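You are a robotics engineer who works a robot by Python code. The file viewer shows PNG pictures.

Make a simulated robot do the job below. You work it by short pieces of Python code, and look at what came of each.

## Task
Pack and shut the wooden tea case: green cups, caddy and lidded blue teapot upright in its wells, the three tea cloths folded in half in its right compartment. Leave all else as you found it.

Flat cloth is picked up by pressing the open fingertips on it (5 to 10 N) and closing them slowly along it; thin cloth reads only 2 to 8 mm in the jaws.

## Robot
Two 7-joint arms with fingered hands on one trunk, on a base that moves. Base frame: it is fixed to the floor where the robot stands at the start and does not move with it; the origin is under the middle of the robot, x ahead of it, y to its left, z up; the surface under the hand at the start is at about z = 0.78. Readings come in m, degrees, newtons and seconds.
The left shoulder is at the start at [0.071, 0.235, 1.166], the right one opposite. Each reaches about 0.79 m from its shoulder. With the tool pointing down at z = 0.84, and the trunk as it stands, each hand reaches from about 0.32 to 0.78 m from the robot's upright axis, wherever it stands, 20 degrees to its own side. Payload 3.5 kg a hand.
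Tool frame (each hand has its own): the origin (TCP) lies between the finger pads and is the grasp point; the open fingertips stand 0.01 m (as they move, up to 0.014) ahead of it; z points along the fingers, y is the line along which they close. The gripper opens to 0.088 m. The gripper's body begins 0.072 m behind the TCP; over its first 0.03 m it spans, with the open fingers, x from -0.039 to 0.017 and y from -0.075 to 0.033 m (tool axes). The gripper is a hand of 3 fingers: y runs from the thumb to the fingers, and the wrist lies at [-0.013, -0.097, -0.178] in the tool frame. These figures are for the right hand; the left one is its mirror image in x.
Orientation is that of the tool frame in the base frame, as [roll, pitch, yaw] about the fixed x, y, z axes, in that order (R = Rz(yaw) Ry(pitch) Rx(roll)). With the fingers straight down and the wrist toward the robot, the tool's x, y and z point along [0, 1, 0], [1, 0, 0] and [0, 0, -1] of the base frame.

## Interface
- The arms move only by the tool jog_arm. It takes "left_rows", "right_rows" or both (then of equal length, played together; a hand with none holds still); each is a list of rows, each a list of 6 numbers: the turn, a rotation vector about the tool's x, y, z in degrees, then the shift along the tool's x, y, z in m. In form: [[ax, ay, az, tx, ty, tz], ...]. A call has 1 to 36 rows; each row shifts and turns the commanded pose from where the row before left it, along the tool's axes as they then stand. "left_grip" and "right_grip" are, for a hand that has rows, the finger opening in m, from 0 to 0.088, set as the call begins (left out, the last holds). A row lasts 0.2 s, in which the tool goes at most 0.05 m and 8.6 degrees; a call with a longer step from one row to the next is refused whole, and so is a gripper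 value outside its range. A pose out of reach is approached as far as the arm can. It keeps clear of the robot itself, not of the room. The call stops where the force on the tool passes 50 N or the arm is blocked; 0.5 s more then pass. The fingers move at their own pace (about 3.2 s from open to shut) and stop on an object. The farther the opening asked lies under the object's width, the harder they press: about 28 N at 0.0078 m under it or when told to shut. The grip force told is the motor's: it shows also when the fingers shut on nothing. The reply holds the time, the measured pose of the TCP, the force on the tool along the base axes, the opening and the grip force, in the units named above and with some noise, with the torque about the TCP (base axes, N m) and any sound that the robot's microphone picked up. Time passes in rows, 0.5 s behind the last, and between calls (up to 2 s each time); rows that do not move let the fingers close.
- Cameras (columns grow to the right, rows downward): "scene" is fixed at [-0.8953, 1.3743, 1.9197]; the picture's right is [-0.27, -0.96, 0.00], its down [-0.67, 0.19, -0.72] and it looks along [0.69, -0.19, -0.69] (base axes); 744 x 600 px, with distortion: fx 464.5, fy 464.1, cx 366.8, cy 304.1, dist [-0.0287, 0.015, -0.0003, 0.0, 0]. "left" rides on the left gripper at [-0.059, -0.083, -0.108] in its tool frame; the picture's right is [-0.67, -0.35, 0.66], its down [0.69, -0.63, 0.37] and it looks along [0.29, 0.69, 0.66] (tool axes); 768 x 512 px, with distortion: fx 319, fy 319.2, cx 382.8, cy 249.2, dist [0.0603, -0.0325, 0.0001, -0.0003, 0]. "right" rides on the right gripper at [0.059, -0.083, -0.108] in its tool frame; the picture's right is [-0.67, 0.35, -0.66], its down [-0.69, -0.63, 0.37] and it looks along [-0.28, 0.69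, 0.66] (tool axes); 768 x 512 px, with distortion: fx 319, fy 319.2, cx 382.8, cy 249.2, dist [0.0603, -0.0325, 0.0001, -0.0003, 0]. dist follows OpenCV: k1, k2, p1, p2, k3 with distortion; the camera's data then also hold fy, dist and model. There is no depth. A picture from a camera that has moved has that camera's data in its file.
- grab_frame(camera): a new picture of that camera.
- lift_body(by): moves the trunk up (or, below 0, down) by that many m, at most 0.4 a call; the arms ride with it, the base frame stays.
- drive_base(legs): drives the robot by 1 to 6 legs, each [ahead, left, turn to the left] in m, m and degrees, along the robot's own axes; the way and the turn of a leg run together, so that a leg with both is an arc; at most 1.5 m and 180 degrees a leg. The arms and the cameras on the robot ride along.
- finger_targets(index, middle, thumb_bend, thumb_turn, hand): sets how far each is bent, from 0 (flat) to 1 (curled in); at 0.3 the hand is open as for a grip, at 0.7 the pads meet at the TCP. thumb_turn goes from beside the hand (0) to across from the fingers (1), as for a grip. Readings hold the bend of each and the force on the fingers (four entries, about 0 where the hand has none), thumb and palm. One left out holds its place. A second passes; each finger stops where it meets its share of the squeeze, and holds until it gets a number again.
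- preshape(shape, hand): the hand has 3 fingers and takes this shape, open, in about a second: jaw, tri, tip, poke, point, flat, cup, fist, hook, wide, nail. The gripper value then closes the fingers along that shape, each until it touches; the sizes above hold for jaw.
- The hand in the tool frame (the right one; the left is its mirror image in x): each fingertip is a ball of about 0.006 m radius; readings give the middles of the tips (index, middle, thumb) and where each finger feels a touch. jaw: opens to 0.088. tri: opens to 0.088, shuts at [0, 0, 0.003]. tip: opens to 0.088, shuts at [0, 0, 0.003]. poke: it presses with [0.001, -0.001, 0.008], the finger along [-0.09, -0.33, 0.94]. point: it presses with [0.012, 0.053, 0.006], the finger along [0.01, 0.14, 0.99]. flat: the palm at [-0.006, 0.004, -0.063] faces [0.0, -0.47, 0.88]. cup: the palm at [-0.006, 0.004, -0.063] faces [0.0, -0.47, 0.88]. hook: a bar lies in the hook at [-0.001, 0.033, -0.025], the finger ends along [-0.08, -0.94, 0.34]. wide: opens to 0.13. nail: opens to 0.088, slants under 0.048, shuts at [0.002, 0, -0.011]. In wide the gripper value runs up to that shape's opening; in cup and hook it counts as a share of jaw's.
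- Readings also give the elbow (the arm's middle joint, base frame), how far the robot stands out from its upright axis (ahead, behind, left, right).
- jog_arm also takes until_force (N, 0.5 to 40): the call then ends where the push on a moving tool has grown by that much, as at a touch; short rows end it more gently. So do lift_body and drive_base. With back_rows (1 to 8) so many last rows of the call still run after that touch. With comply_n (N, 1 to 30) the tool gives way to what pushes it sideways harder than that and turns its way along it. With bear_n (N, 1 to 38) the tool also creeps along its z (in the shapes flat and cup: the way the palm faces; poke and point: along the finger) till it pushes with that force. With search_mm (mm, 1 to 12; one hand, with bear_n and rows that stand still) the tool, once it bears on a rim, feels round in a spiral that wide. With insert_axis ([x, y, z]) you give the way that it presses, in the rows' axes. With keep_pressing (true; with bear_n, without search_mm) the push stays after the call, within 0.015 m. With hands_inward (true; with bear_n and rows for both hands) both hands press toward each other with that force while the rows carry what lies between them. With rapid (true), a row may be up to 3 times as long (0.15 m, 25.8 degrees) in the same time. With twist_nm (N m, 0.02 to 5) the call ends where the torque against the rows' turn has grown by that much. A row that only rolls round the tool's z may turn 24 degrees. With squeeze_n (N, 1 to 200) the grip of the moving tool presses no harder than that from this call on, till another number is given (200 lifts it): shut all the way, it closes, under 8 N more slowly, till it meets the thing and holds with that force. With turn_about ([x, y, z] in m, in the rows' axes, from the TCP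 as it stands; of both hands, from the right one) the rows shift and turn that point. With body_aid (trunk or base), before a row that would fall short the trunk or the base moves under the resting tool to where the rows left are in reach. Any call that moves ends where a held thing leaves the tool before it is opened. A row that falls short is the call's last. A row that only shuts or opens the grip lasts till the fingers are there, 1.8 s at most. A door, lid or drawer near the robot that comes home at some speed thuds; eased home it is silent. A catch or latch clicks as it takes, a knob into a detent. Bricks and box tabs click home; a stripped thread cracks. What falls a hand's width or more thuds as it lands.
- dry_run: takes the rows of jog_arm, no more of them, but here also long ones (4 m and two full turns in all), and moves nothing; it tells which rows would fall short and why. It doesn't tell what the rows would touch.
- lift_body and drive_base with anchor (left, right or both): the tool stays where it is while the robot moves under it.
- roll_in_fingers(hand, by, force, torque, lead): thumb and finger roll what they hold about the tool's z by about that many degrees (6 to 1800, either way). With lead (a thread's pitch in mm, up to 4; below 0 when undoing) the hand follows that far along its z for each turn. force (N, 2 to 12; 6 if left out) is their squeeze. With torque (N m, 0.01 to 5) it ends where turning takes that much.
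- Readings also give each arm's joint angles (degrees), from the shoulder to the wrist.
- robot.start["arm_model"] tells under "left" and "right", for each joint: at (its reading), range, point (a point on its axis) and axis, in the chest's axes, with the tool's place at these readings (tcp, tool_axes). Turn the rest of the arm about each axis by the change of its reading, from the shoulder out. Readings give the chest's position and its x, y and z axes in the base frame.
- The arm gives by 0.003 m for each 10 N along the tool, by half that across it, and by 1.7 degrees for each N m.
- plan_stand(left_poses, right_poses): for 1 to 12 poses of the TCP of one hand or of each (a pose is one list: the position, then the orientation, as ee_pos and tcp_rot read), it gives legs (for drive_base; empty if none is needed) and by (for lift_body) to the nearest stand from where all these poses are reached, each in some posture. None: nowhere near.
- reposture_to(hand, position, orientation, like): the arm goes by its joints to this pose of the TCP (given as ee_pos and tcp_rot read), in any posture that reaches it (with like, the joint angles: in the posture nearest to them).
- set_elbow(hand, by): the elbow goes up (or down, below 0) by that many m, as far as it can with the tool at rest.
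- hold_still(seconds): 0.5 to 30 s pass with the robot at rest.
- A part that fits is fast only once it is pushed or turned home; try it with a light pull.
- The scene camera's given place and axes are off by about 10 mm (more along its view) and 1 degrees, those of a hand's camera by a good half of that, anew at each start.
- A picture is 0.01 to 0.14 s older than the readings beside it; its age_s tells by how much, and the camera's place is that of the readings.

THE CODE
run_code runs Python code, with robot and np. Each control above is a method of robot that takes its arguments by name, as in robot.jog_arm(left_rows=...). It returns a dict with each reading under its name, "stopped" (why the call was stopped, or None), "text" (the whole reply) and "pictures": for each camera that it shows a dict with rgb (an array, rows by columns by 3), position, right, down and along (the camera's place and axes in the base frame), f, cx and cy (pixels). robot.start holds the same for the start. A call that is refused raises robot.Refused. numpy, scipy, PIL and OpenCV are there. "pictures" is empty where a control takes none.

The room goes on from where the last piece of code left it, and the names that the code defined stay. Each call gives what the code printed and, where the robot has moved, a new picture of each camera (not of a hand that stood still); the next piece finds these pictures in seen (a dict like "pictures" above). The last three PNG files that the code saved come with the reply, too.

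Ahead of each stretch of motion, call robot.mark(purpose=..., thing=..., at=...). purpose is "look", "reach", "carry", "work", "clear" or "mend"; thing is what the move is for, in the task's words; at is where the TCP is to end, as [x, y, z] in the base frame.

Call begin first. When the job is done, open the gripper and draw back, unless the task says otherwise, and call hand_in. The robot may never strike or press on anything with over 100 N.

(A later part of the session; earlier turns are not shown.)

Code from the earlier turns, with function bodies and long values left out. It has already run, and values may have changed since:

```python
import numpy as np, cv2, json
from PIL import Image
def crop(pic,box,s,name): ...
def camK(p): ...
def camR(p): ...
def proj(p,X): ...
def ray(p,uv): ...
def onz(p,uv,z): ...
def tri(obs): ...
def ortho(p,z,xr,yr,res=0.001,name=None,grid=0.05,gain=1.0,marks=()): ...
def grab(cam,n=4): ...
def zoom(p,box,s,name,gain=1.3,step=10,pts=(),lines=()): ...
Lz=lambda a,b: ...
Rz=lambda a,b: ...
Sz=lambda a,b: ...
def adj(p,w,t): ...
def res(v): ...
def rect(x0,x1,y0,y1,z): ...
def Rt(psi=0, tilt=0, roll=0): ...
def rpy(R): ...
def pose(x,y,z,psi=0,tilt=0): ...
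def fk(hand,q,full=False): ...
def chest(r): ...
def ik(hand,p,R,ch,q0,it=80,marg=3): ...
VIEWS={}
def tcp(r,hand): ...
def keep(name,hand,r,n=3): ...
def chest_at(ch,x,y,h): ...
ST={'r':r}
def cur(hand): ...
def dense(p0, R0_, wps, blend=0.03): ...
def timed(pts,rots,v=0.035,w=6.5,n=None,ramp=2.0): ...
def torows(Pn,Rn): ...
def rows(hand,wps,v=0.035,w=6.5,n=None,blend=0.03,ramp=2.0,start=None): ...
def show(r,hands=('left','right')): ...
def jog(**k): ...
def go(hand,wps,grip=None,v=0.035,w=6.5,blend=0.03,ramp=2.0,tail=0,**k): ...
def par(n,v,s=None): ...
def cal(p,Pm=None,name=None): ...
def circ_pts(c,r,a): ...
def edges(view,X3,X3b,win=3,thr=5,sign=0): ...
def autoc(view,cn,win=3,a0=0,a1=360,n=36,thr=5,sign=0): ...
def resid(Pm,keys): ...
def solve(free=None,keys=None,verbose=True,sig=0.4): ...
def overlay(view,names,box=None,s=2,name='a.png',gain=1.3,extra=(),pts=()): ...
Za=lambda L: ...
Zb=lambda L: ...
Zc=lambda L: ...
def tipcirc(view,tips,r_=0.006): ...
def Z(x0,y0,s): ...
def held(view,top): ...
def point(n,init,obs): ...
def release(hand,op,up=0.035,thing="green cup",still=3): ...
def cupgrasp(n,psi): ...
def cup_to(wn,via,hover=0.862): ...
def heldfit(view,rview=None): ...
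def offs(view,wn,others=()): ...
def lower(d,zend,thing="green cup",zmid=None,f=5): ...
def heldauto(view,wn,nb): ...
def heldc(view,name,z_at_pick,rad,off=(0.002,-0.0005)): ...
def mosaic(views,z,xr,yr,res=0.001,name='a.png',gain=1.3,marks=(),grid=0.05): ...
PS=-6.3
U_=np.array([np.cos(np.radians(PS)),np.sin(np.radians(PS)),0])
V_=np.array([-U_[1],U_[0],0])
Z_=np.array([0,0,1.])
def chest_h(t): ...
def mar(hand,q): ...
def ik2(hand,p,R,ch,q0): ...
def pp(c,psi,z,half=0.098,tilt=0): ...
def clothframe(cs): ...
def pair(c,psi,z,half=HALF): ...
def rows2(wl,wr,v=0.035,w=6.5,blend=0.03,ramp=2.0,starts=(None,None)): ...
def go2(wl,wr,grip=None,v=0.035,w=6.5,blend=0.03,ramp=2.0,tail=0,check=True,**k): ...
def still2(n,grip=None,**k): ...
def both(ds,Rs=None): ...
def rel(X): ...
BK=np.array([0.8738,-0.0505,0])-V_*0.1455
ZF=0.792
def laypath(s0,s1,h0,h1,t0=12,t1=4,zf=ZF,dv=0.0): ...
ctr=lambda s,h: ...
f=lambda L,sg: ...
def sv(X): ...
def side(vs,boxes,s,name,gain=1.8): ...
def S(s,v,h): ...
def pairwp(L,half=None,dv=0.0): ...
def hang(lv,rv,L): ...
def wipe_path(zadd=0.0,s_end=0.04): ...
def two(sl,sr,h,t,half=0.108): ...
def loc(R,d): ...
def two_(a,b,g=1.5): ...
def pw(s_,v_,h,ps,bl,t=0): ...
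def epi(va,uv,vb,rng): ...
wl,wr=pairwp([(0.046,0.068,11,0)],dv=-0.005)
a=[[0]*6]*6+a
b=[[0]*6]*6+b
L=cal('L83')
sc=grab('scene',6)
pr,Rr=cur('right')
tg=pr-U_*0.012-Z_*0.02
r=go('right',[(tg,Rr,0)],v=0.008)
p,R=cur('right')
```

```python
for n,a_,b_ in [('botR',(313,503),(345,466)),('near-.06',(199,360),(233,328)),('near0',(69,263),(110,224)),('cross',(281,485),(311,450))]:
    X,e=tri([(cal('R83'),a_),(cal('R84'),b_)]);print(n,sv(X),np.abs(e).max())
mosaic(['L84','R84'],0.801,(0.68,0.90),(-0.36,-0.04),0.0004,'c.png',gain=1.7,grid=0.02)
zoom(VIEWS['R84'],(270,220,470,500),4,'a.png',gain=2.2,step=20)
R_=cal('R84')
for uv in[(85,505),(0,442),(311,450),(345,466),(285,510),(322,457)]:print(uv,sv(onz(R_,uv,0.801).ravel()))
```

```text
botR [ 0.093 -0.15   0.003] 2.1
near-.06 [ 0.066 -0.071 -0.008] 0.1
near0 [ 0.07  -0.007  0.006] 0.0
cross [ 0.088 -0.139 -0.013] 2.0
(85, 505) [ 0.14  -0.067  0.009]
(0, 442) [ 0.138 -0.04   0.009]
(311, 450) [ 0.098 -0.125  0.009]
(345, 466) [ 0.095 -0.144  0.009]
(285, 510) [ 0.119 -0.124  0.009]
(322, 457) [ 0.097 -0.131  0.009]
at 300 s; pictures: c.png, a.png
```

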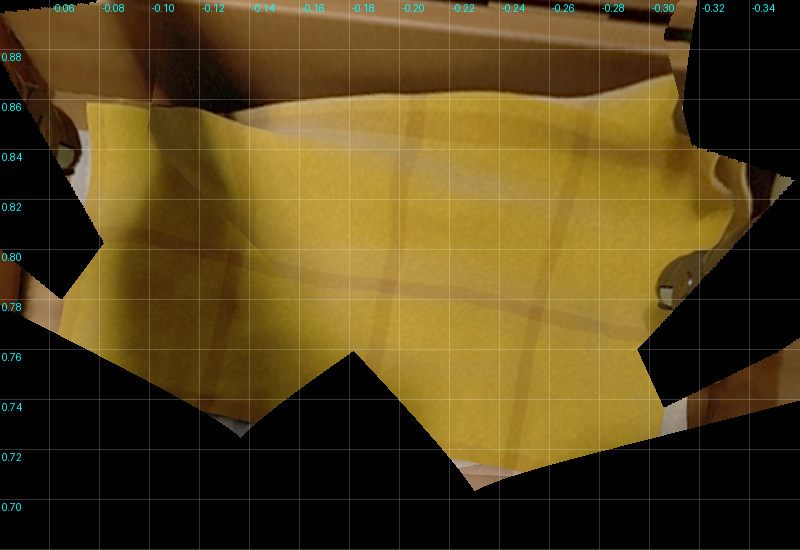

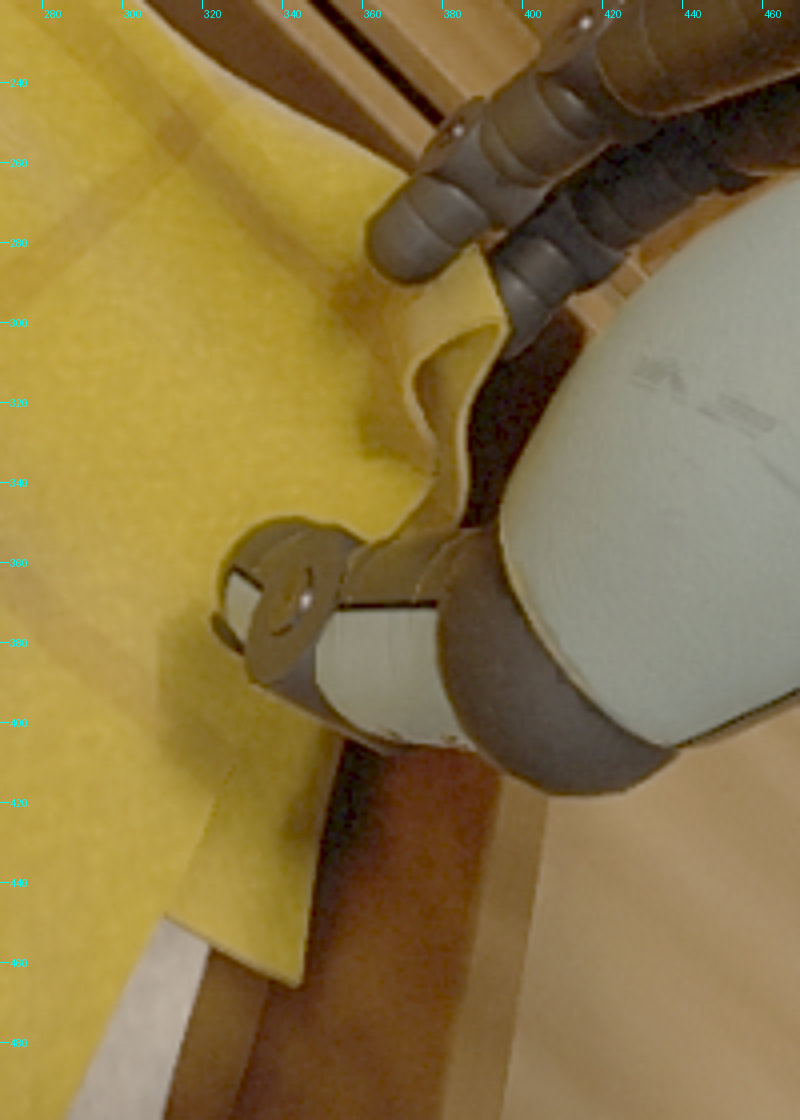

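```python
def onv(c,uv,v0):
    d=ray(c,uv)[0];o=np.array(c['position']);t=(v0-(o-BK)@V_)/(d@V_);return sv(o+t*d)
R_=cal('R84')
print('top edge')
for uv in[(396,301),(385,303),(375,309),(371,317),(374,326),(378,336),(375,346),(366,356),(335,400),(311,450)]:
    print(uv,[onv(R_,uv,v0) for v0 in(-0.112,-0.12,-0.128)])
print('bottom edge')
for uv in[(396,303),(390,315),(385,328),(386,342),(385,350),(355,405),(345,466)]:
    print(uv,[onv(R_,uv,v0) for v0 in(-0.12,-0.13,-0.14)])
hang('L84','R84',[('mid-.06',(735,45),(315,255)),('mid0',(605,163),(225,172)),('near0',(709,245),(110,224))])
zoom(VIEWS['L84'],(400,0,768,400),2.8,'a.png',gain=2.0,step=20)
```

```text
top edge
(396, 301) [array([ 0.047, -0.112,  0.057]), array([ 0.033, -0.12 ,  0.047]), array([ 0.019, -0.128,  0.036])]
(385, 303) [array([ 0.043, -0.112,  0.049]), array([ 0.029, -0.12 ,  0.037]), array([ 0.015, -0.128,  0.025])]
(375, 309) [array([ 0.044, -0.112,  0.042]), array([ 0.03 , -0.12 ,  0.029]), array([ 0.015, -0.128,  0.017])]
(371, 317) [array([ 0.049, -0.112,  0.041]), array([ 0.035, -0.12 ,  0.028]), array([ 0.022, -0.128,  0.015])]
(374, 326) [array([ 0.057, -0.112,  0.046]), array([ 0.044, -0.12 ,  0.034]), array([ 0.032, -0.128,  0.021])]
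(378, 336) [array([ 0.065, -0.112,  0.051]), array([ 0.054, -0.12 ,  0.04 ]), array([ 0.042, -0.128,  0.028])]
(375, 346) [array([ 0.071, -0.112,  0.051]), array([ 0.06, -0.12,  0.04]), array([ 0.049, -0.128,  0.028])]
(366, 356) [array([ 0.074, -0.112,  0.047]), array([ 0.064, -0.12 ,  0.035]), array([ 0.053, -0.128,  0.023])]
(335, 400) [array([ 0.09 , -0.112,  0.036]), array([ 0.082, -0.12 ,  0.022]), array([ 0.074, -0.128,  0.009])]
(311, 450) [array([ 0.107, -0.112,  0.032]), array([ 0.101, -0.12 ,  0.018]), array([ 0.095, -0.128,  0.004])]
bottom edge
(396, 303) [array([ 0.035, -0.12 ,  0.047]), array([ 0.018, -0.13 ,  0.034]), array([ 0.001, -0.14 ,  0.02 ])]
(390, 315) [array([ 0.042, -0.12 ,  0.045]), array([ 0.026, -0.13 ,  0.031]), array([ 0.01 , -0.14 ,  0.017])]
(385, 328) [array([ 0.05 , -0.12 ,  0.044]), array([ 0.036, -0.13 ,  0.03 ]), array([ 0.021, -0.14 ,  0.016])]
(386, 342) [array([ 0.061, -0.12 ,  0.047]), array([ 0.047, -0.13 ,  0.034]), array([ 0.034, -0.14 ,  0.02 ])]
(385, 350) [array([ 0.065, -0.12 ,  0.048]), array([ 0.053, -0.13 ,  0.035]), array([ 0.04 , -0.14 ,  0.021])]
(355, 405) [array([ 0.088, -0.12 ,  0.038]), array([ 0.079, -0.13 ,  0.023]), array([ 0.069, -0.14 ,  0.009])]
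(345, 466) [array([ 0.11 , -0.12 ,  0.043]), array([ 0.104, -0.13 ,  0.029]), array([ 0.098, -0.14 ,  0.015])]
mid-.06 [ 0.022 -0.076  0.023] 1.5
mid0 [ 0.017 -0.015  0.018] 0.3
near0 [ 0.07  -0.007  0.005] 1.4
at 300 s; pictures: a.png
```

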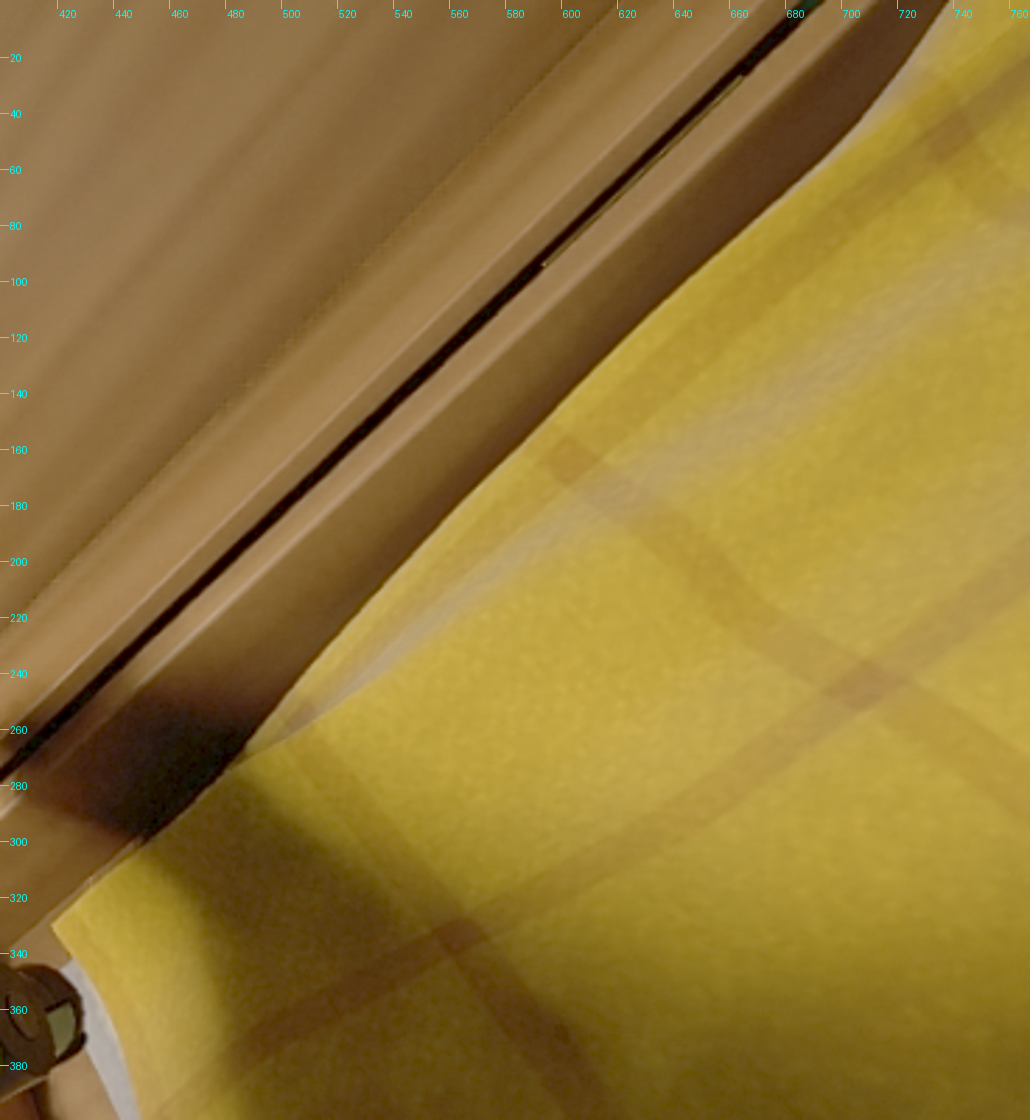

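```python
pr,Rr=cur('right')
tg=pr+U_*0.014-Z_*0.004
robot.mark(purpose='mend',thing='yellow tea cloth',at=[float(x) for x in tg])
r=go('right',[(tg,Rr,0)],v=0.008);ST['r']=r
r=robot.finger_targets(index=0.64,middle=0.45,hand='right');ST['r']=r;show(r,['right'])
keep('R85','right',r)
p,R=cur('right');print([sv(p+R@np.array(t)) for t in r['right_fingertips']])
zoom(VIEWS['R85'],(230,180,470,500),3.2,'a.png',gain=2.2,step=20)
```

```text
t 301.0 stopped: None
right pos [0.8016, -0.2946, 0.8356] rot [169.1, 0.2, 83.5] F [1.0, 0.9, 1.1] T [-0.13, 0.37, -0.18] open 0.0327 gf 0.0 ff [0.0, 0.0, 0.0, 0.0, 0.1, 0.0] q [60.5, 26.4, -39.0, 57.1, 37.7, -58.6, 55.7] el [0.396, -0.383, 1.011]
  >> right joints allow a turn about the tool's z of: [50.0, -50.0]
t 301.9 stopped: None
right pos [0.8016, -0.2949, 0.8357] rot [169.1, 0.2, 83.5] F [1.0, 0.9, 1.2] T [-0.1, 0.38, -0.2] open 0.0212 gf 0.0 ff [0.0, 0.1, 0.0, 0.0, 0.0, 0.0] q [60.5, 26.4, -39.0, 57.1, 37.7, -58.7, 55.8] el [0.396, -0.383, 1.011]
  >> left_mean force: [-2.17, 0.36, -0.4]
  >> right_mean force: [1.02, 0.87, 1.19]
[array([ 0.031, -0.1  ,  0.043]), array([ 0.011, -0.114,  0.047]), array([ 0.067, -0.106,  0.037])]
at 302 s; pictures: scene, right, a.png
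```

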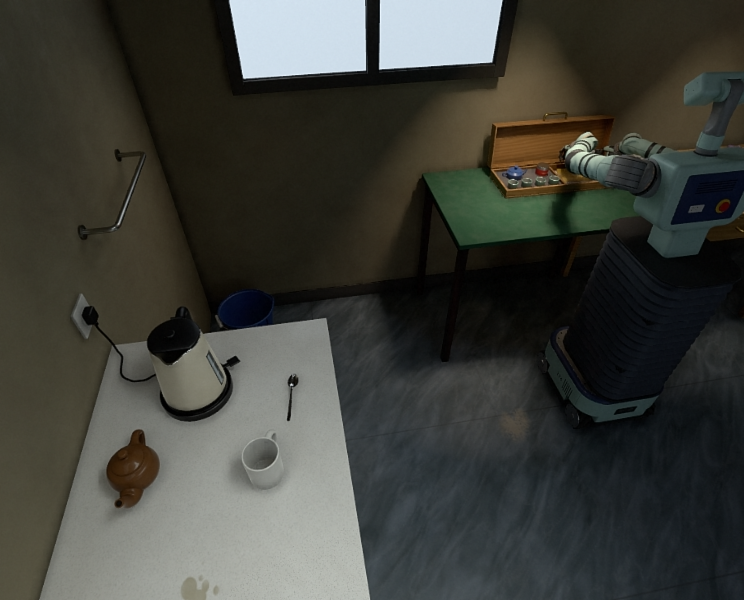

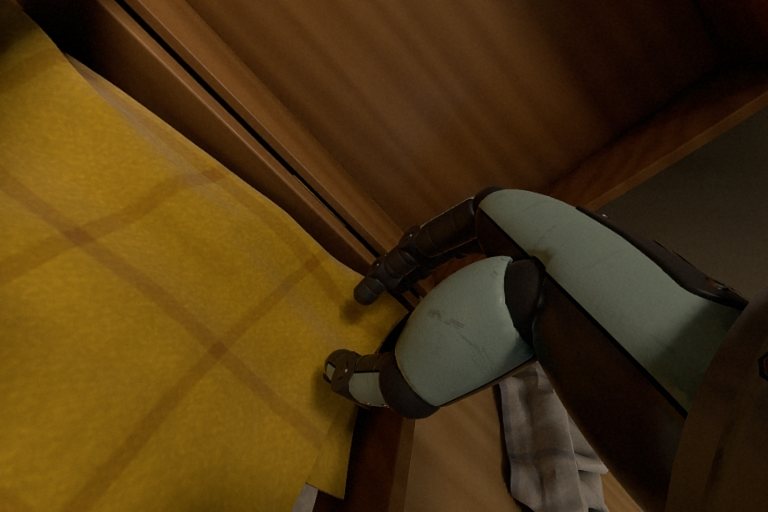

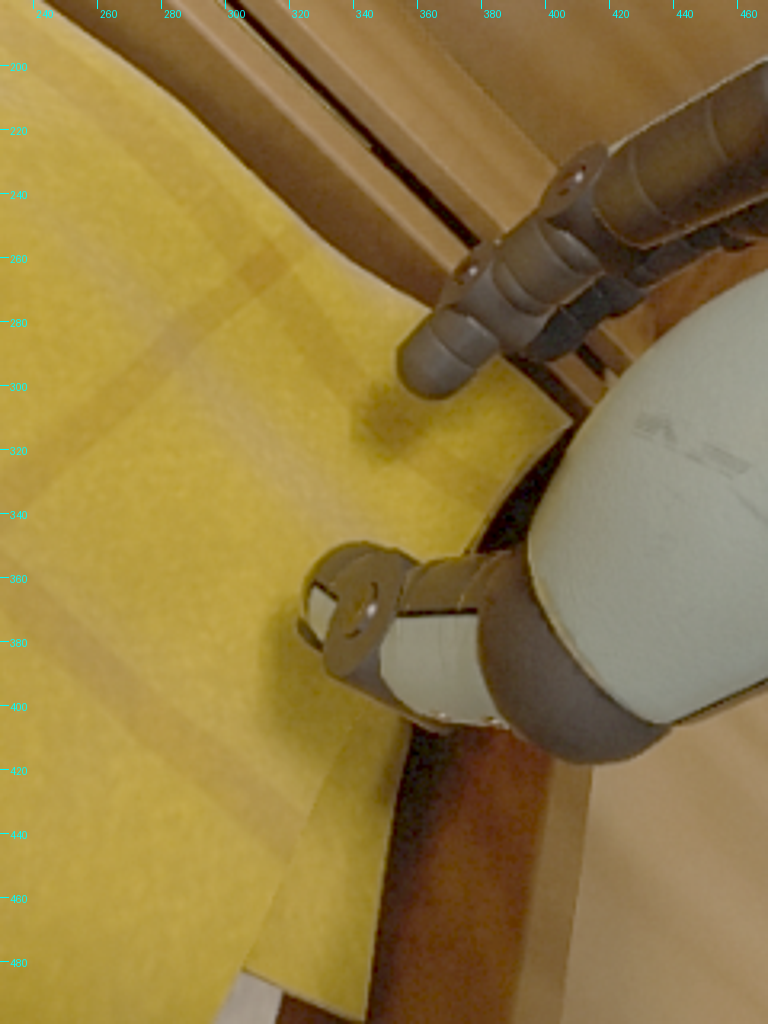

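```python
wl=[(S(0.14,0.098,0.085),Rt(PS,3),0)]
wr=[(S(0.055,-0.105,0.07),Rt(PS,9),0.02),(S(0.14,-0.10,0.085),Rt(PS,3),0)]
robot.mark(purpose='clear',thing='yellow tea cloth',at=[float(x) for x in wr[-1][0]])
r=go2(wl,wr,v=0.025,right_grip=0.066)
keep('L86','left',r);keep('R86','right',r)
mosaic(['L86','R86'],0.801,(0.66,0.90),(-0.36,-0.03),0.0004,'c.png',gain=1.6,grid=0.02)
zoom(VIEWS['L86'],(340,0,768,440),2.2,'a.png',gain=2.0,step=20)
zoom(VIEWS['R86'],(0,0,440,440),2.2,'b.png',gain=1.8,step=20)
```

```text
t 304.4 stopped: None
left pos [0.7296, -0.0827, 0.8768] rot [177.3, 0.2, 83.8] F [-0.4, -0.2, 0.3] T [0.11, -0.03, 0.02] open 0.0329 gf 0.1 ff [0.0, 0.0, 0.1, 0.0, 0.0, 0.0] q [69.4, 24.6, -56.2, 77.5, 54.9, -89.1, 89.3] el [0.482, 0.193, 1.042]
right pos [0.7071, -0.2797, 0.8769] rot [177.1, -0.1, 83.8] F [-0.3, -0.8, 0.1] T [0.36, -0.07, 0.04] open 0.0651 gf 0.0 ff [0.0, 0.0, 0.1, 0.0, 0.1, 0.1] q [52.4, 35.1, -35.3, 88.6, 53.2, -89.4, 70.3] el [0.36, -0.433, 0.997]
  >> left joints allow a turn about the tool's z of: [100.0, -70.0]
  >> right joints allow a turn about the tool's z of: [100.0, -100.0]
at 304 s; pictures: scene, right, left, c.png, a.png, b.png
```

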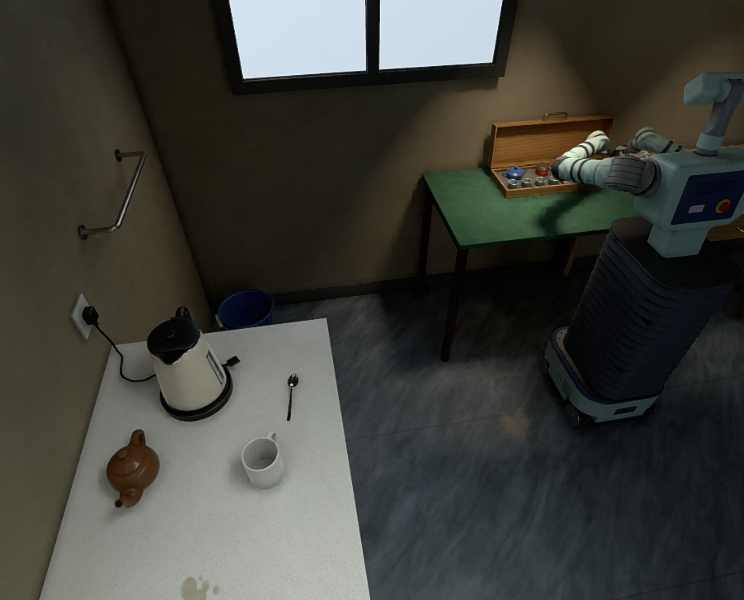

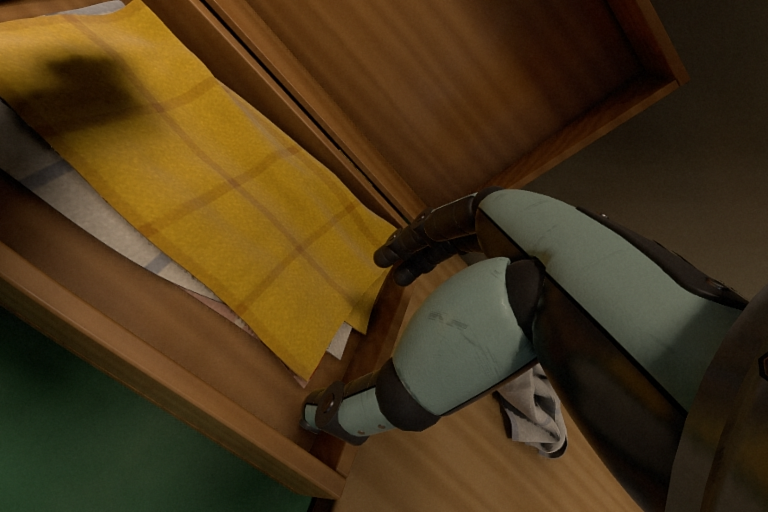

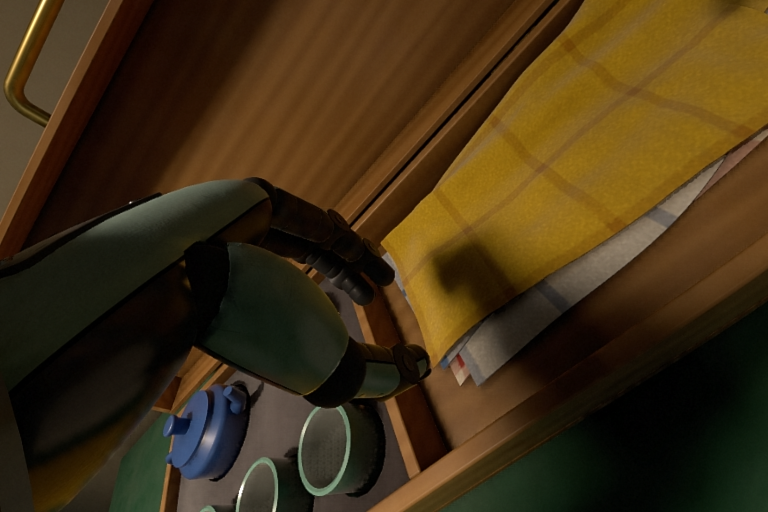

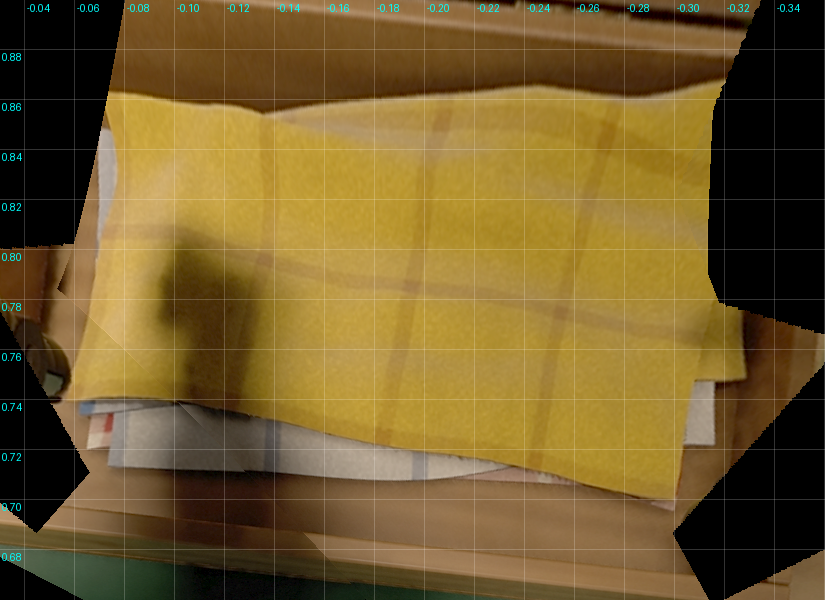

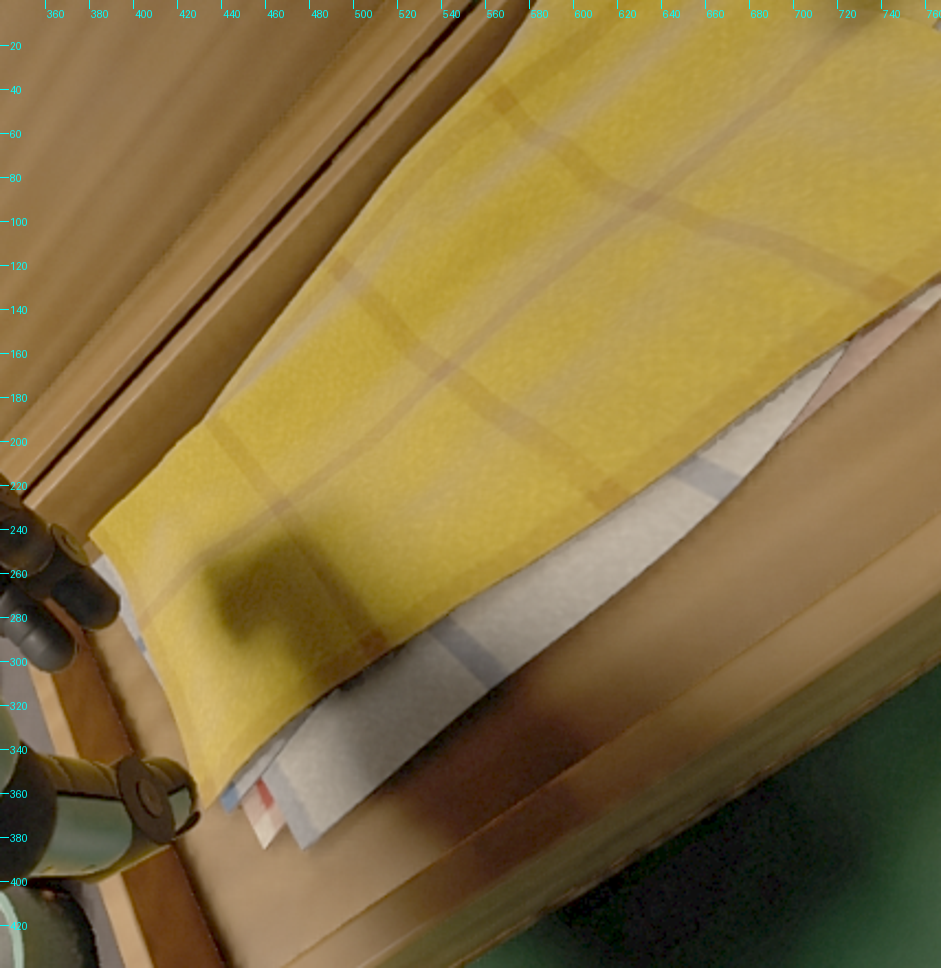

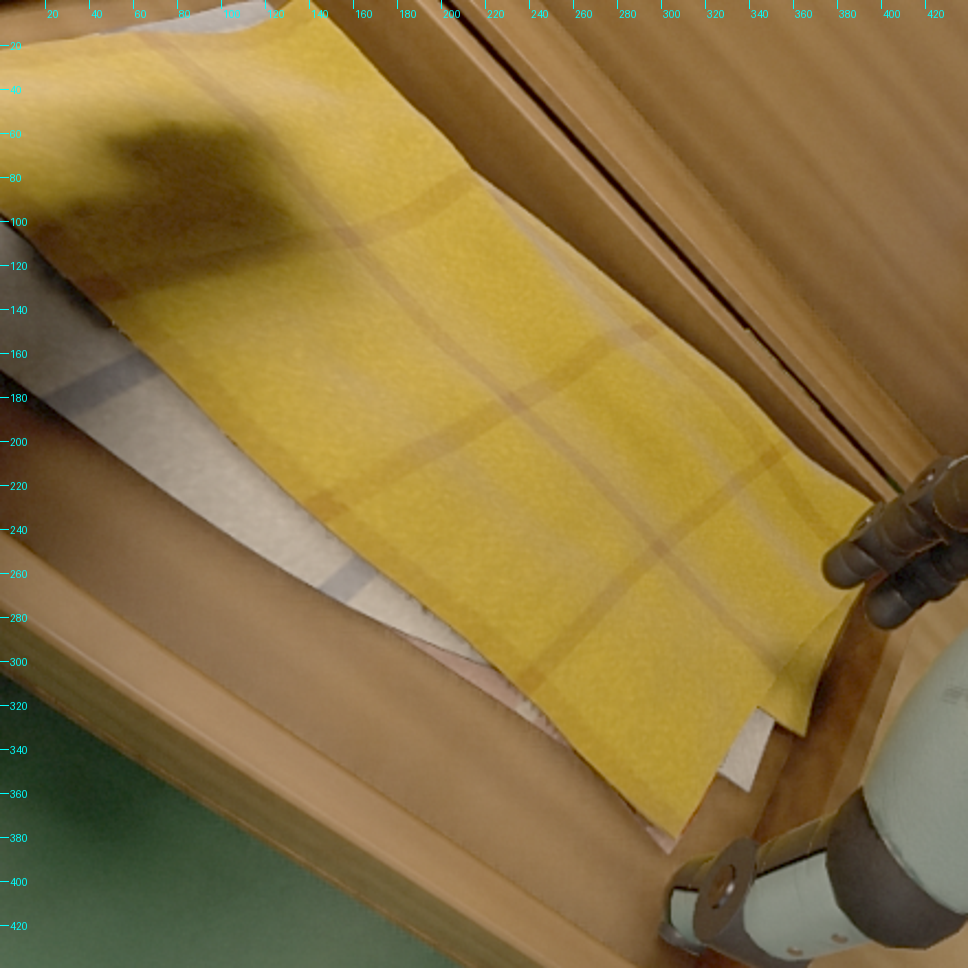

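```python
X,e=tri([(cal('L84'),(418,331)),(cal('L86'),(381,243))]);print('foldL',sv(X),np.abs(e).max())
X,e=tri([(cal('R85'),(408,312)),(cal('R86'),(410,240))]);print('foldR?',sv(X),np.abs(e).max())
hang('L86','R86',[('near.06',(469,228),(158,107)),('near0',(541,168),(232,182)),('near-.06',(633,91),(299,248)),('e0',(616,224),(145,228)),('e-.06',(742,132),(240,308))])
wl=[(S(0.10,0.098,0.05),Rt(PS,2),0.02),(S(0.095,0.098,0.019),Rt(PS,2),0)]
wr=[(S(0.085,-0.10,0.05),Rt(PS,0),0.02),(S(0.078,-0.10,0.019),Rt(PS,0),0)]
robot.mark(purpose='mend',thing='yellow tea cloth',at=[float(x) for x in S(0.106,-0.1,0.011)])
r=go2(wl,wr,v=0.015,grip=0.013)
r=still2(6,bear_n=6)
for h in('left','right'):
    p,R=cur(h);print(h,sv(p),[sv(p+R@np.array(t)) for t in r[h+'_fingertips']])
keep('L87','left',r);keep('R87','right',r)
```

```text
foldL [0.025 0.113 0.021] 1.4
foldR? [ 0.023 -0.127  0.045] 0.4
near.06 [0.069 0.052 0.009] 0.7
near0 [ 0.072 -0.006  0.008] 0.4
near-.06 [ 0.075 -0.067  0.007] 0.8
e0 [ 0.134 -0.002  0.011] 0.5
e-.06 [ 0.136 -0.064  0.007] 1.2
t 306.6 stopped: None
left pos [0.7748, -0.0869, 0.8116] rot [177.8, 0.0, 83.8] F [-1.7, -1.0, 1.4] T [0.26, 0.0, 0.1] open 0.0138 gf 0.0 ff [0.0, 0.1, 0.0, 0.0, 0.0, 0.1] q [70.9, 15.8, -58.9, 52.1, 48.1, -68.6, 76.3] el [0.477, 0.146, 1.035]
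right pos [0.7698, -0.286, 0.8114] rot [179.7, 0.1, 83.9] F [-0.1, 1.3, -0.5] T [0.11, 0.12, -0.08] open 0.014 gf 0.1 ff [0.0, 0.1, 0.0, 0.1, 0.0, 0.0] q [60.3, 25.8, -38.9, 57.1, 48.3, -68.6, 54.2] el [0.396, -0.38, 1.009]
  >> left joints allow a turn about the tool's z of: [50.0, -30.0]
  >> right joints allow a turn about the tool's z of: [50.0, -50.0]
t 308.0 stopped: None
left pos [0.7744, -0.0871, 0.8052] rot [177.7, -0.1, 83.8] F [-1.5, 1.0, 4.6] T [0.09, -0.03, -0.13] open 0.014 gf 0.0 ff [0.0, 0.0, 0.0, 0.1, 0.1, 0.1] q [70.7, 15.0, -59.2, 50.4, 47.3, -67.0, 75.7] el [0.475, 0.143, 1.033]
right pos [0.7693, -0.2864, 0.8052] rot [179.6, 0.1, 83.9] F [0.1, 2.0, 6.1] T [-0.05, 0.13, -0.06] open 0.0145 gf 0.0 ff [0.0, 0.0, 0.1, 0.0, 0.1, 0.0] q [60.1, 25.3, -39.1, 55.7, 47.7, -67.1, 53.5] el [0.396, -0.378, 1.008]
  >> left_mean force: [-2.15, 0.24, 1.28]
  >> right_mean force: [-0.08, 1.7, 3.03]
  >> left joints allow a turn about the tool's z of: [50.0, -30.0]
  >> right joints allow a turn about the tool's z of: [50.0, -50.0]
left [0.095 0.098 0.013] [array([0.083, 0.093, 0.011]), array([0.083, 0.108, 0.011]), array([0.107, 0.099, 0.011])]
right [ 0.078 -0.1    0.013] [array([ 0.066, -0.096,  0.011]), array([ 0.065, -0.109,  0.01 ]), array([ 0.091, -0.1  ,  0.011])]
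at 308 s; pictures: scene, right, left
```

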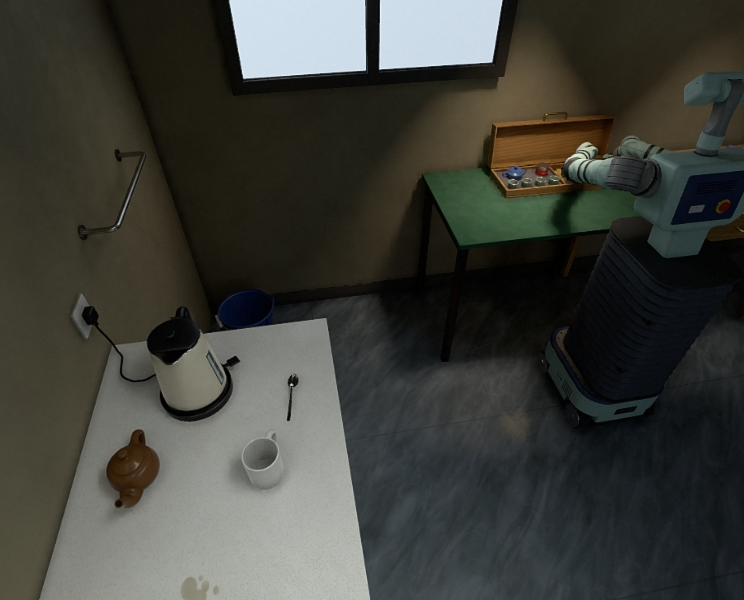

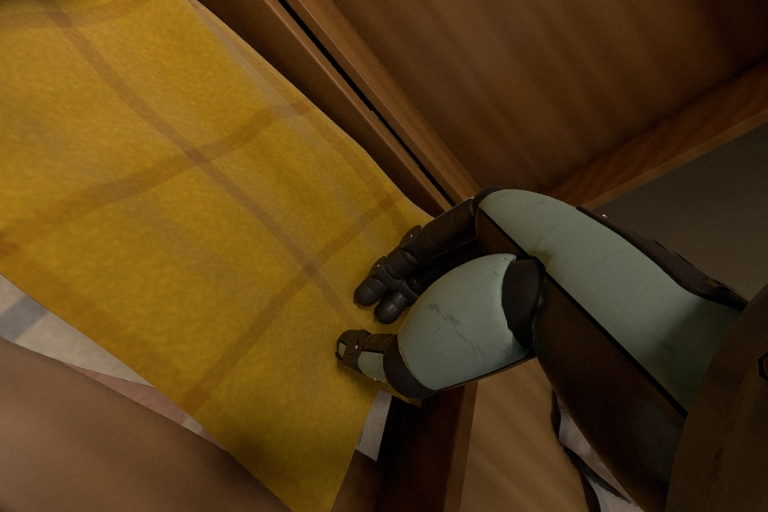

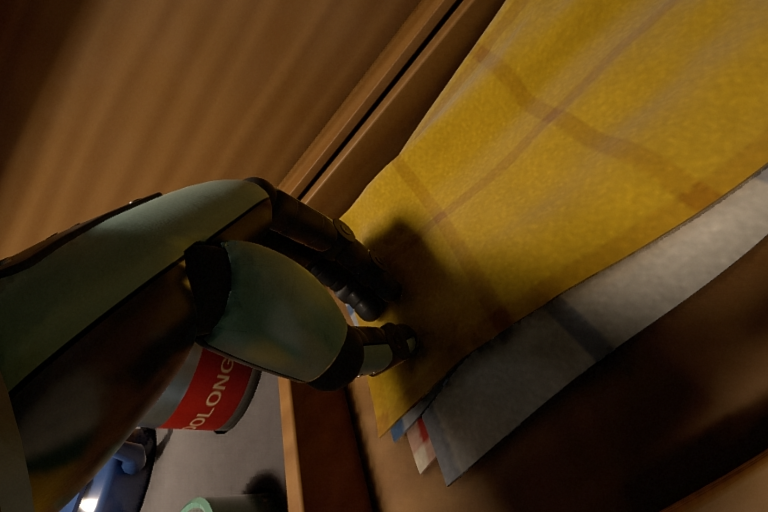

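```python
pl,Rl=cur('left');pr,Rr=cur('right')
r=go2([(pl-U_*0.012,Rl)],[(pr-U_*0.026+V_*0.001,Rr)],v=0.005,bear_n=5)
for h in('left','right'):
    p,R=cur(h);print(h,sv(p),[sv(p+R@np.array(t)) for t in r[h+'_fingertips']])
keep('L88','left',r);keep('R88','right',r)
mosaic(['L88','R88'],0.799,(0.66,0.90),(-0.36,-0.03),0.0004,'c.png',gain=1.6,grid=0.02)
```

```text
t 310.1 stopped: None
left pos [0.7627, -0.0848, 0.8042] rot [177.8, -0.1, 83.8] F [0.0, -0.5, 2.4] T [0.36, 0.2, -0.14] open 0.0138 gf 6.5 ff [0.1, 0.0, 0.0, 0.0, 0.1, 0.0] q [68.9, 16.8, -59.1, 55.9, 46.7, -70.2, 78.7] el [0.474, 0.155, 1.027]
right pos [0.7449, -0.2817, 0.8051] rot [179.5, 0.1, 83.9] F [1.4, 0.1, 5.1] T [0.13, -0.01, 0.01] open 0.0126 gf 0.0 ff [0.0, 0.0, 0.0, 0.1, 0.1, 0.0] q [55.5, 27.8, -38.5, 66.2, 46.8, -72.5, 58.9] el [0.378, -0.395, 0.992]
  >> left joints allow a turn about the tool's z of: [60.0, -40.0]
  >> right joints allow a turn about the tool's z of: [60.0, -60.0]
left [0.107 0.099 0.012] [array([0.1  , 0.095, 0.012]), array([0.095, 0.108, 0.011]), array([0.113, 0.099, 0.012])]
right [ 0.103 -0.098  0.013] [array([ 0.091, -0.094,  0.011]), array([ 0.091, -0.109,  0.01 ]), array([ 0.116, -0.099,  0.01 ])]
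at 310 s; pictures: scene, right, left, c.png
```

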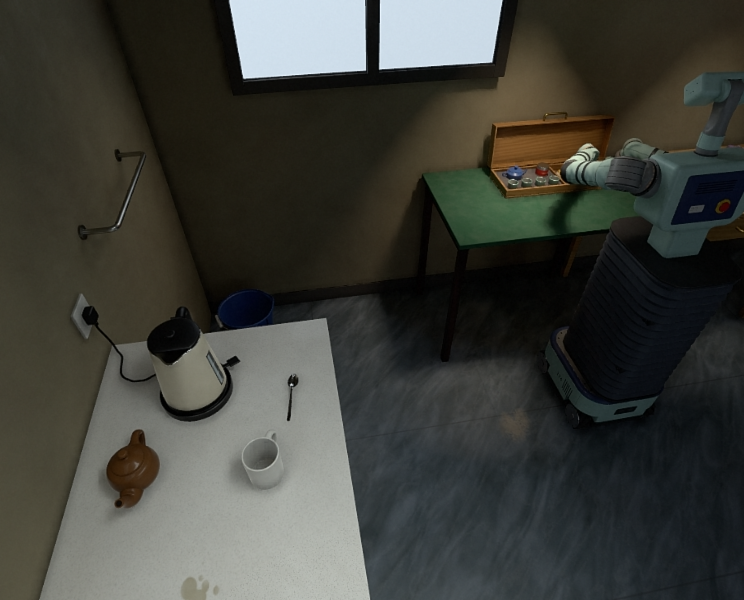

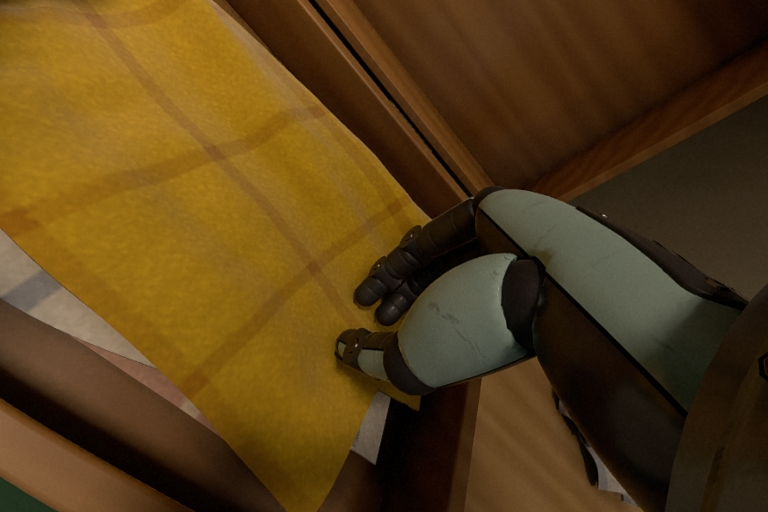

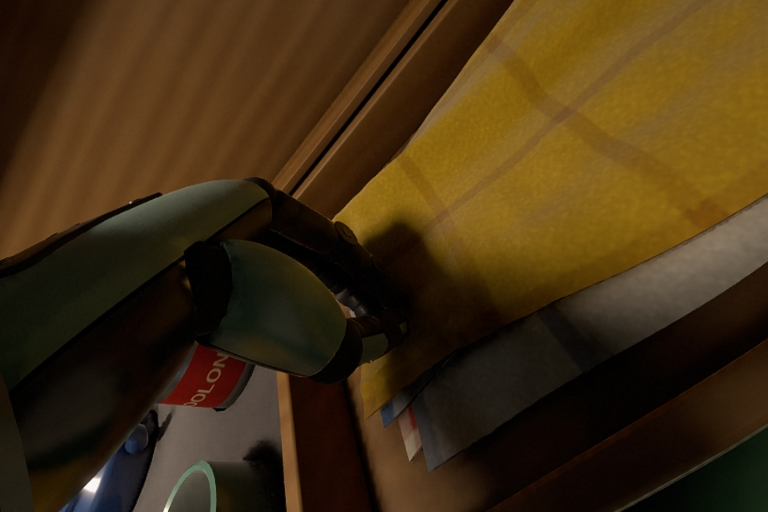

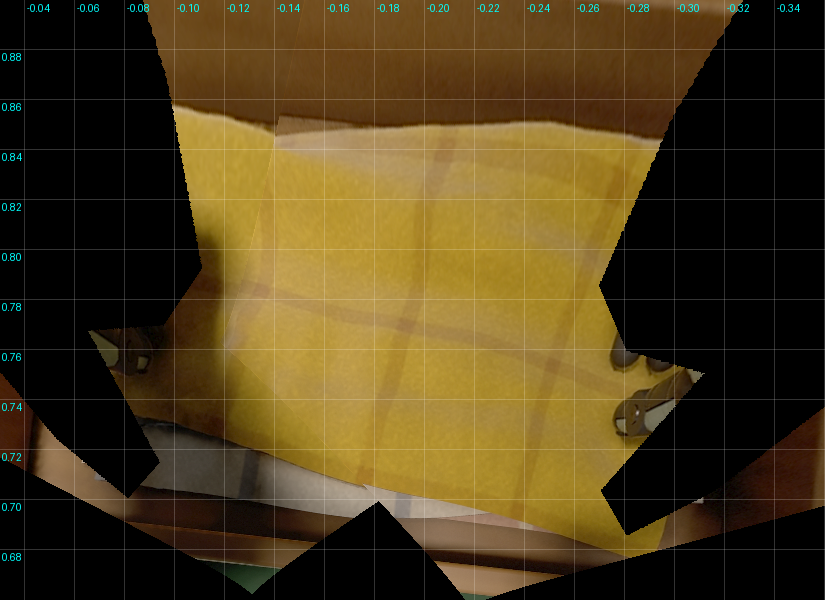

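```python
pr,Rr=cur('right');print(sv(pr),(pr[2]-ZF))
b=[loc(Rr,Z_*0.0025),[0]*6]
r=jog(right_rows=b)
pr,Rr=cur('right');print(pr[2]-ZF)
dz=0.0147-(pr[2]-ZF)
b=[loc(Rr,Z_*dz)]+[loc(Rr,U_*d-V_*d*0.15) for d in(0.003,0.005,0.005,0.004,0.002)]
r=jog(right_rows=b)
pr,Rr=cur('right');print(sv(pr),pr[2]-ZF)
keep('L89','left',r);keep('R89','right',r)
mosaic(['L89','R89'],0.799,(0.66,0.90),(-0.36,-0.03),0.0004,'c.png',gain=1.6,grid=0.02)
```

```text
[ 0.103 -0.098  0.013] 0.0131
t 311.2 stopped: None
right pos [0.7442, -0.282, 0.805] rot [179.7, 0.1, 83.9] F [1.6, 0.8, -0.6] T [0.15, 0.22, 0.01] open 0.0117 gf 3.4 ff [0.1, 0.1, 0.1, 0.1, 0.0, 0.0] q [55.4, 27.9, -38.4, 66.6, 47.0, -72.9, 59.1] el [0.378, -0.396, 0.992]
  >> right joints allow a turn about the tool's z of: [60.0, -60.0]
0.013000000000000012
t 312.9 stopped: None
right pos [0.7627, -0.2868, 0.8065] rot [179.7, 0.1, 83.9] F [-0.6, -0.3, -0.8] T [0.15, -0.05, 0.11] open 0.0076 gf 0.4 ff [0.1, 0.0, 0.0, 0.1, 0.0, 0.1] q [58.6, 26.2, -38.4, 59.2, 47.6, -69.2, 54.9] el [0.3901, -0.384, 1.003]
  >> right joints allow a turn about the tool's z of: [50.0, -50.0]
[ 0.084 -0.102  0.014] 0.014499999999999957
at 313 s; pictures: scene, right, left, c.png
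```

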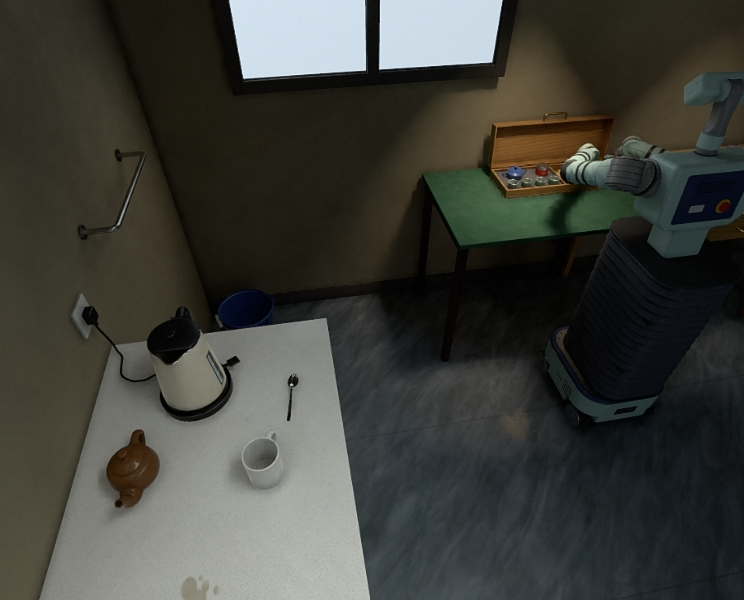

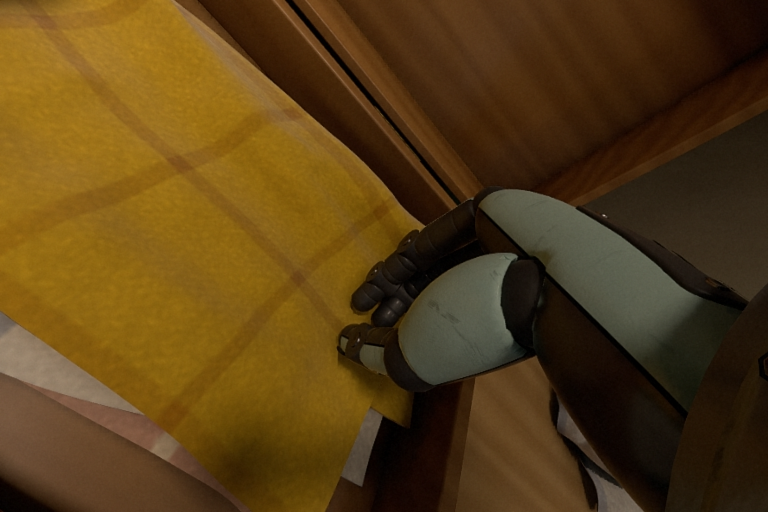

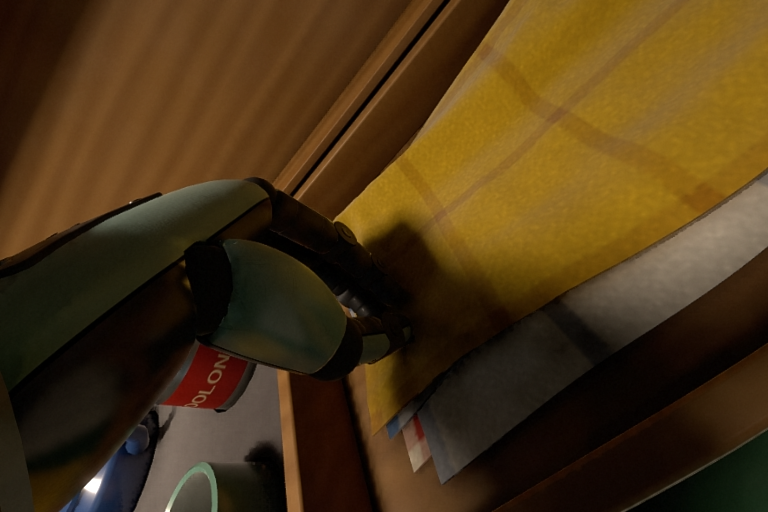

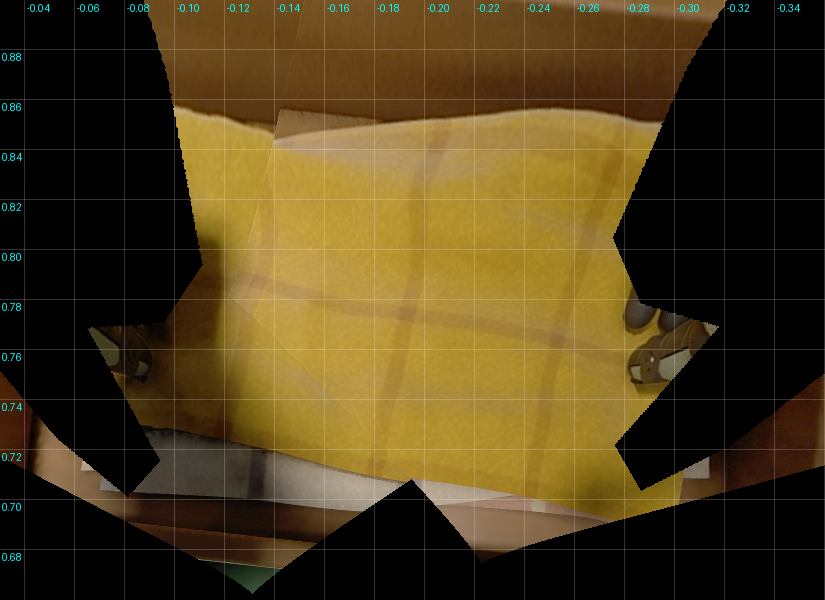

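```python
def cmpv(L):
    for n,z,obs in L:print(n,[np.round(sv(onz(cal(k),uv,z).ravel())[:2],3) for k,uv in obs])
cmpv([('ybot',0.799,[('R87',(421,406)),('R88',(418,410)),('R89',(408,427))]),
      ('white',0.796,[('R87',(377,461)),('R88',(375,464)),('R89',(361,487))]),
      ('ytop edge',0.799,[('R87',(192,405)),('R88',(188,392)),('R89',(168,425))]),
      ('ynear',0.799,[('R87',(310,269)),('R88',(313,268)),('R89',(298,279))]),
      ('red',0.796,[('R87',(193,424)),('R88',(190,408)),('R89',(165,447))])])
Image.fromarray(np.hstack([(255*(VIEWS[k]['rgb'][200:,100:500]/255.)**(1/1.9)).astype(np.uint8) for k in('R87','R88','R89')])).resize((2100,546),Image.BICUBIC).save('a.png')
```

```text
ybot [array([ 0.089, -0.15 ]), array([ 0.116, -0.146]), array([ 0.107, -0.148])]
white [array([ 0.118, -0.138]), array([ 0.144, -0.135]), array([ 0.135, -0.136])]
ytop edge [array([ 0.136, -0.065]), array([ 0.159, -0.06 ]), array([ 0.149, -0.064])]
ynear [array([ 0.074, -0.068]), array([ 0.097, -0.067]), array([ 0.087, -0.068])]
red [array([ 0.139, -0.069]), array([ 0.162, -0.064]), array([ 0.153, -0.068])]
at 313 s; pictures: none, as the robot has not moved
```

```python
pl,Rl=cur('left');pr,Rr=cur('right')
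wl=[(pl+Z_*0.025,Rt(PS,3),0.012),(S(0.065,0.097,0.058),Rt(PS,10),0)]
wr=[(pr+Z_*0.025,Rt(PS,1),0.012),(S(0.065,-0.103,0.066),Rt(PS,10),0)]
robot.mark(purpose='mend',thing='yellow tea cloth',at=[float(x) for x in S(0.04,0.097,0.022)])
a,b=rows2(wl,wr,v=0.014)
a=[[0]*6]+a;b=[[0]*6]+b
r=jog(left_rows=a,right_rows=b,left_grip=0.036,right_grip=0.036)
keep('L90','left',r);keep('R90','right',r)
zoom(VIEWS['L90'],(340,100,700,512),2.4,'a.png',gain=2.2,step=20)
zoom(VIEWS['R90'],(100,100,460,512),2.4,'b.png',gain=2.0,step=20)
```

```text
t 315.6 stopped: None
left pos [0.8039, -0.0919, 0.8486] rot [170.2, 0.0, 83.4] F [-1.0, 1.2, -0.8] T [-0.06, -0.21, -0.13] open 0.0343 gf 0.1 ff [0.0, 0.1, 0.1, 0.0, 0.1, 0.1] q [73.1, 16.2, -58.1, 51.9, 41.4, -65.1, 77.4] el [0.482, 0.144, 1.047]
right pos [0.782, -0.2907, 0.8581] rot [170.2, 0.0, 83.4] F [0.0, 0.3, -1.0] T [-0.01, 0.01, -0.11] open 0.0359 gf 0.1 ff [0.1, 0.1, 0.0, 0.0, 0.0, 0.0] q [58.2, 29.1, -36.9, 67.4, 40.9, -68.1, 59.5] el [0.387, -0.399, 1.007]
  >> left joints allow a turn about the tool's z of: [40.0, -30.0]
  >> right joints allow a turn about the tool's z of: [70.0, -70.0]
at 316 s; pictures: scene, right, left, a.png, b.png
```

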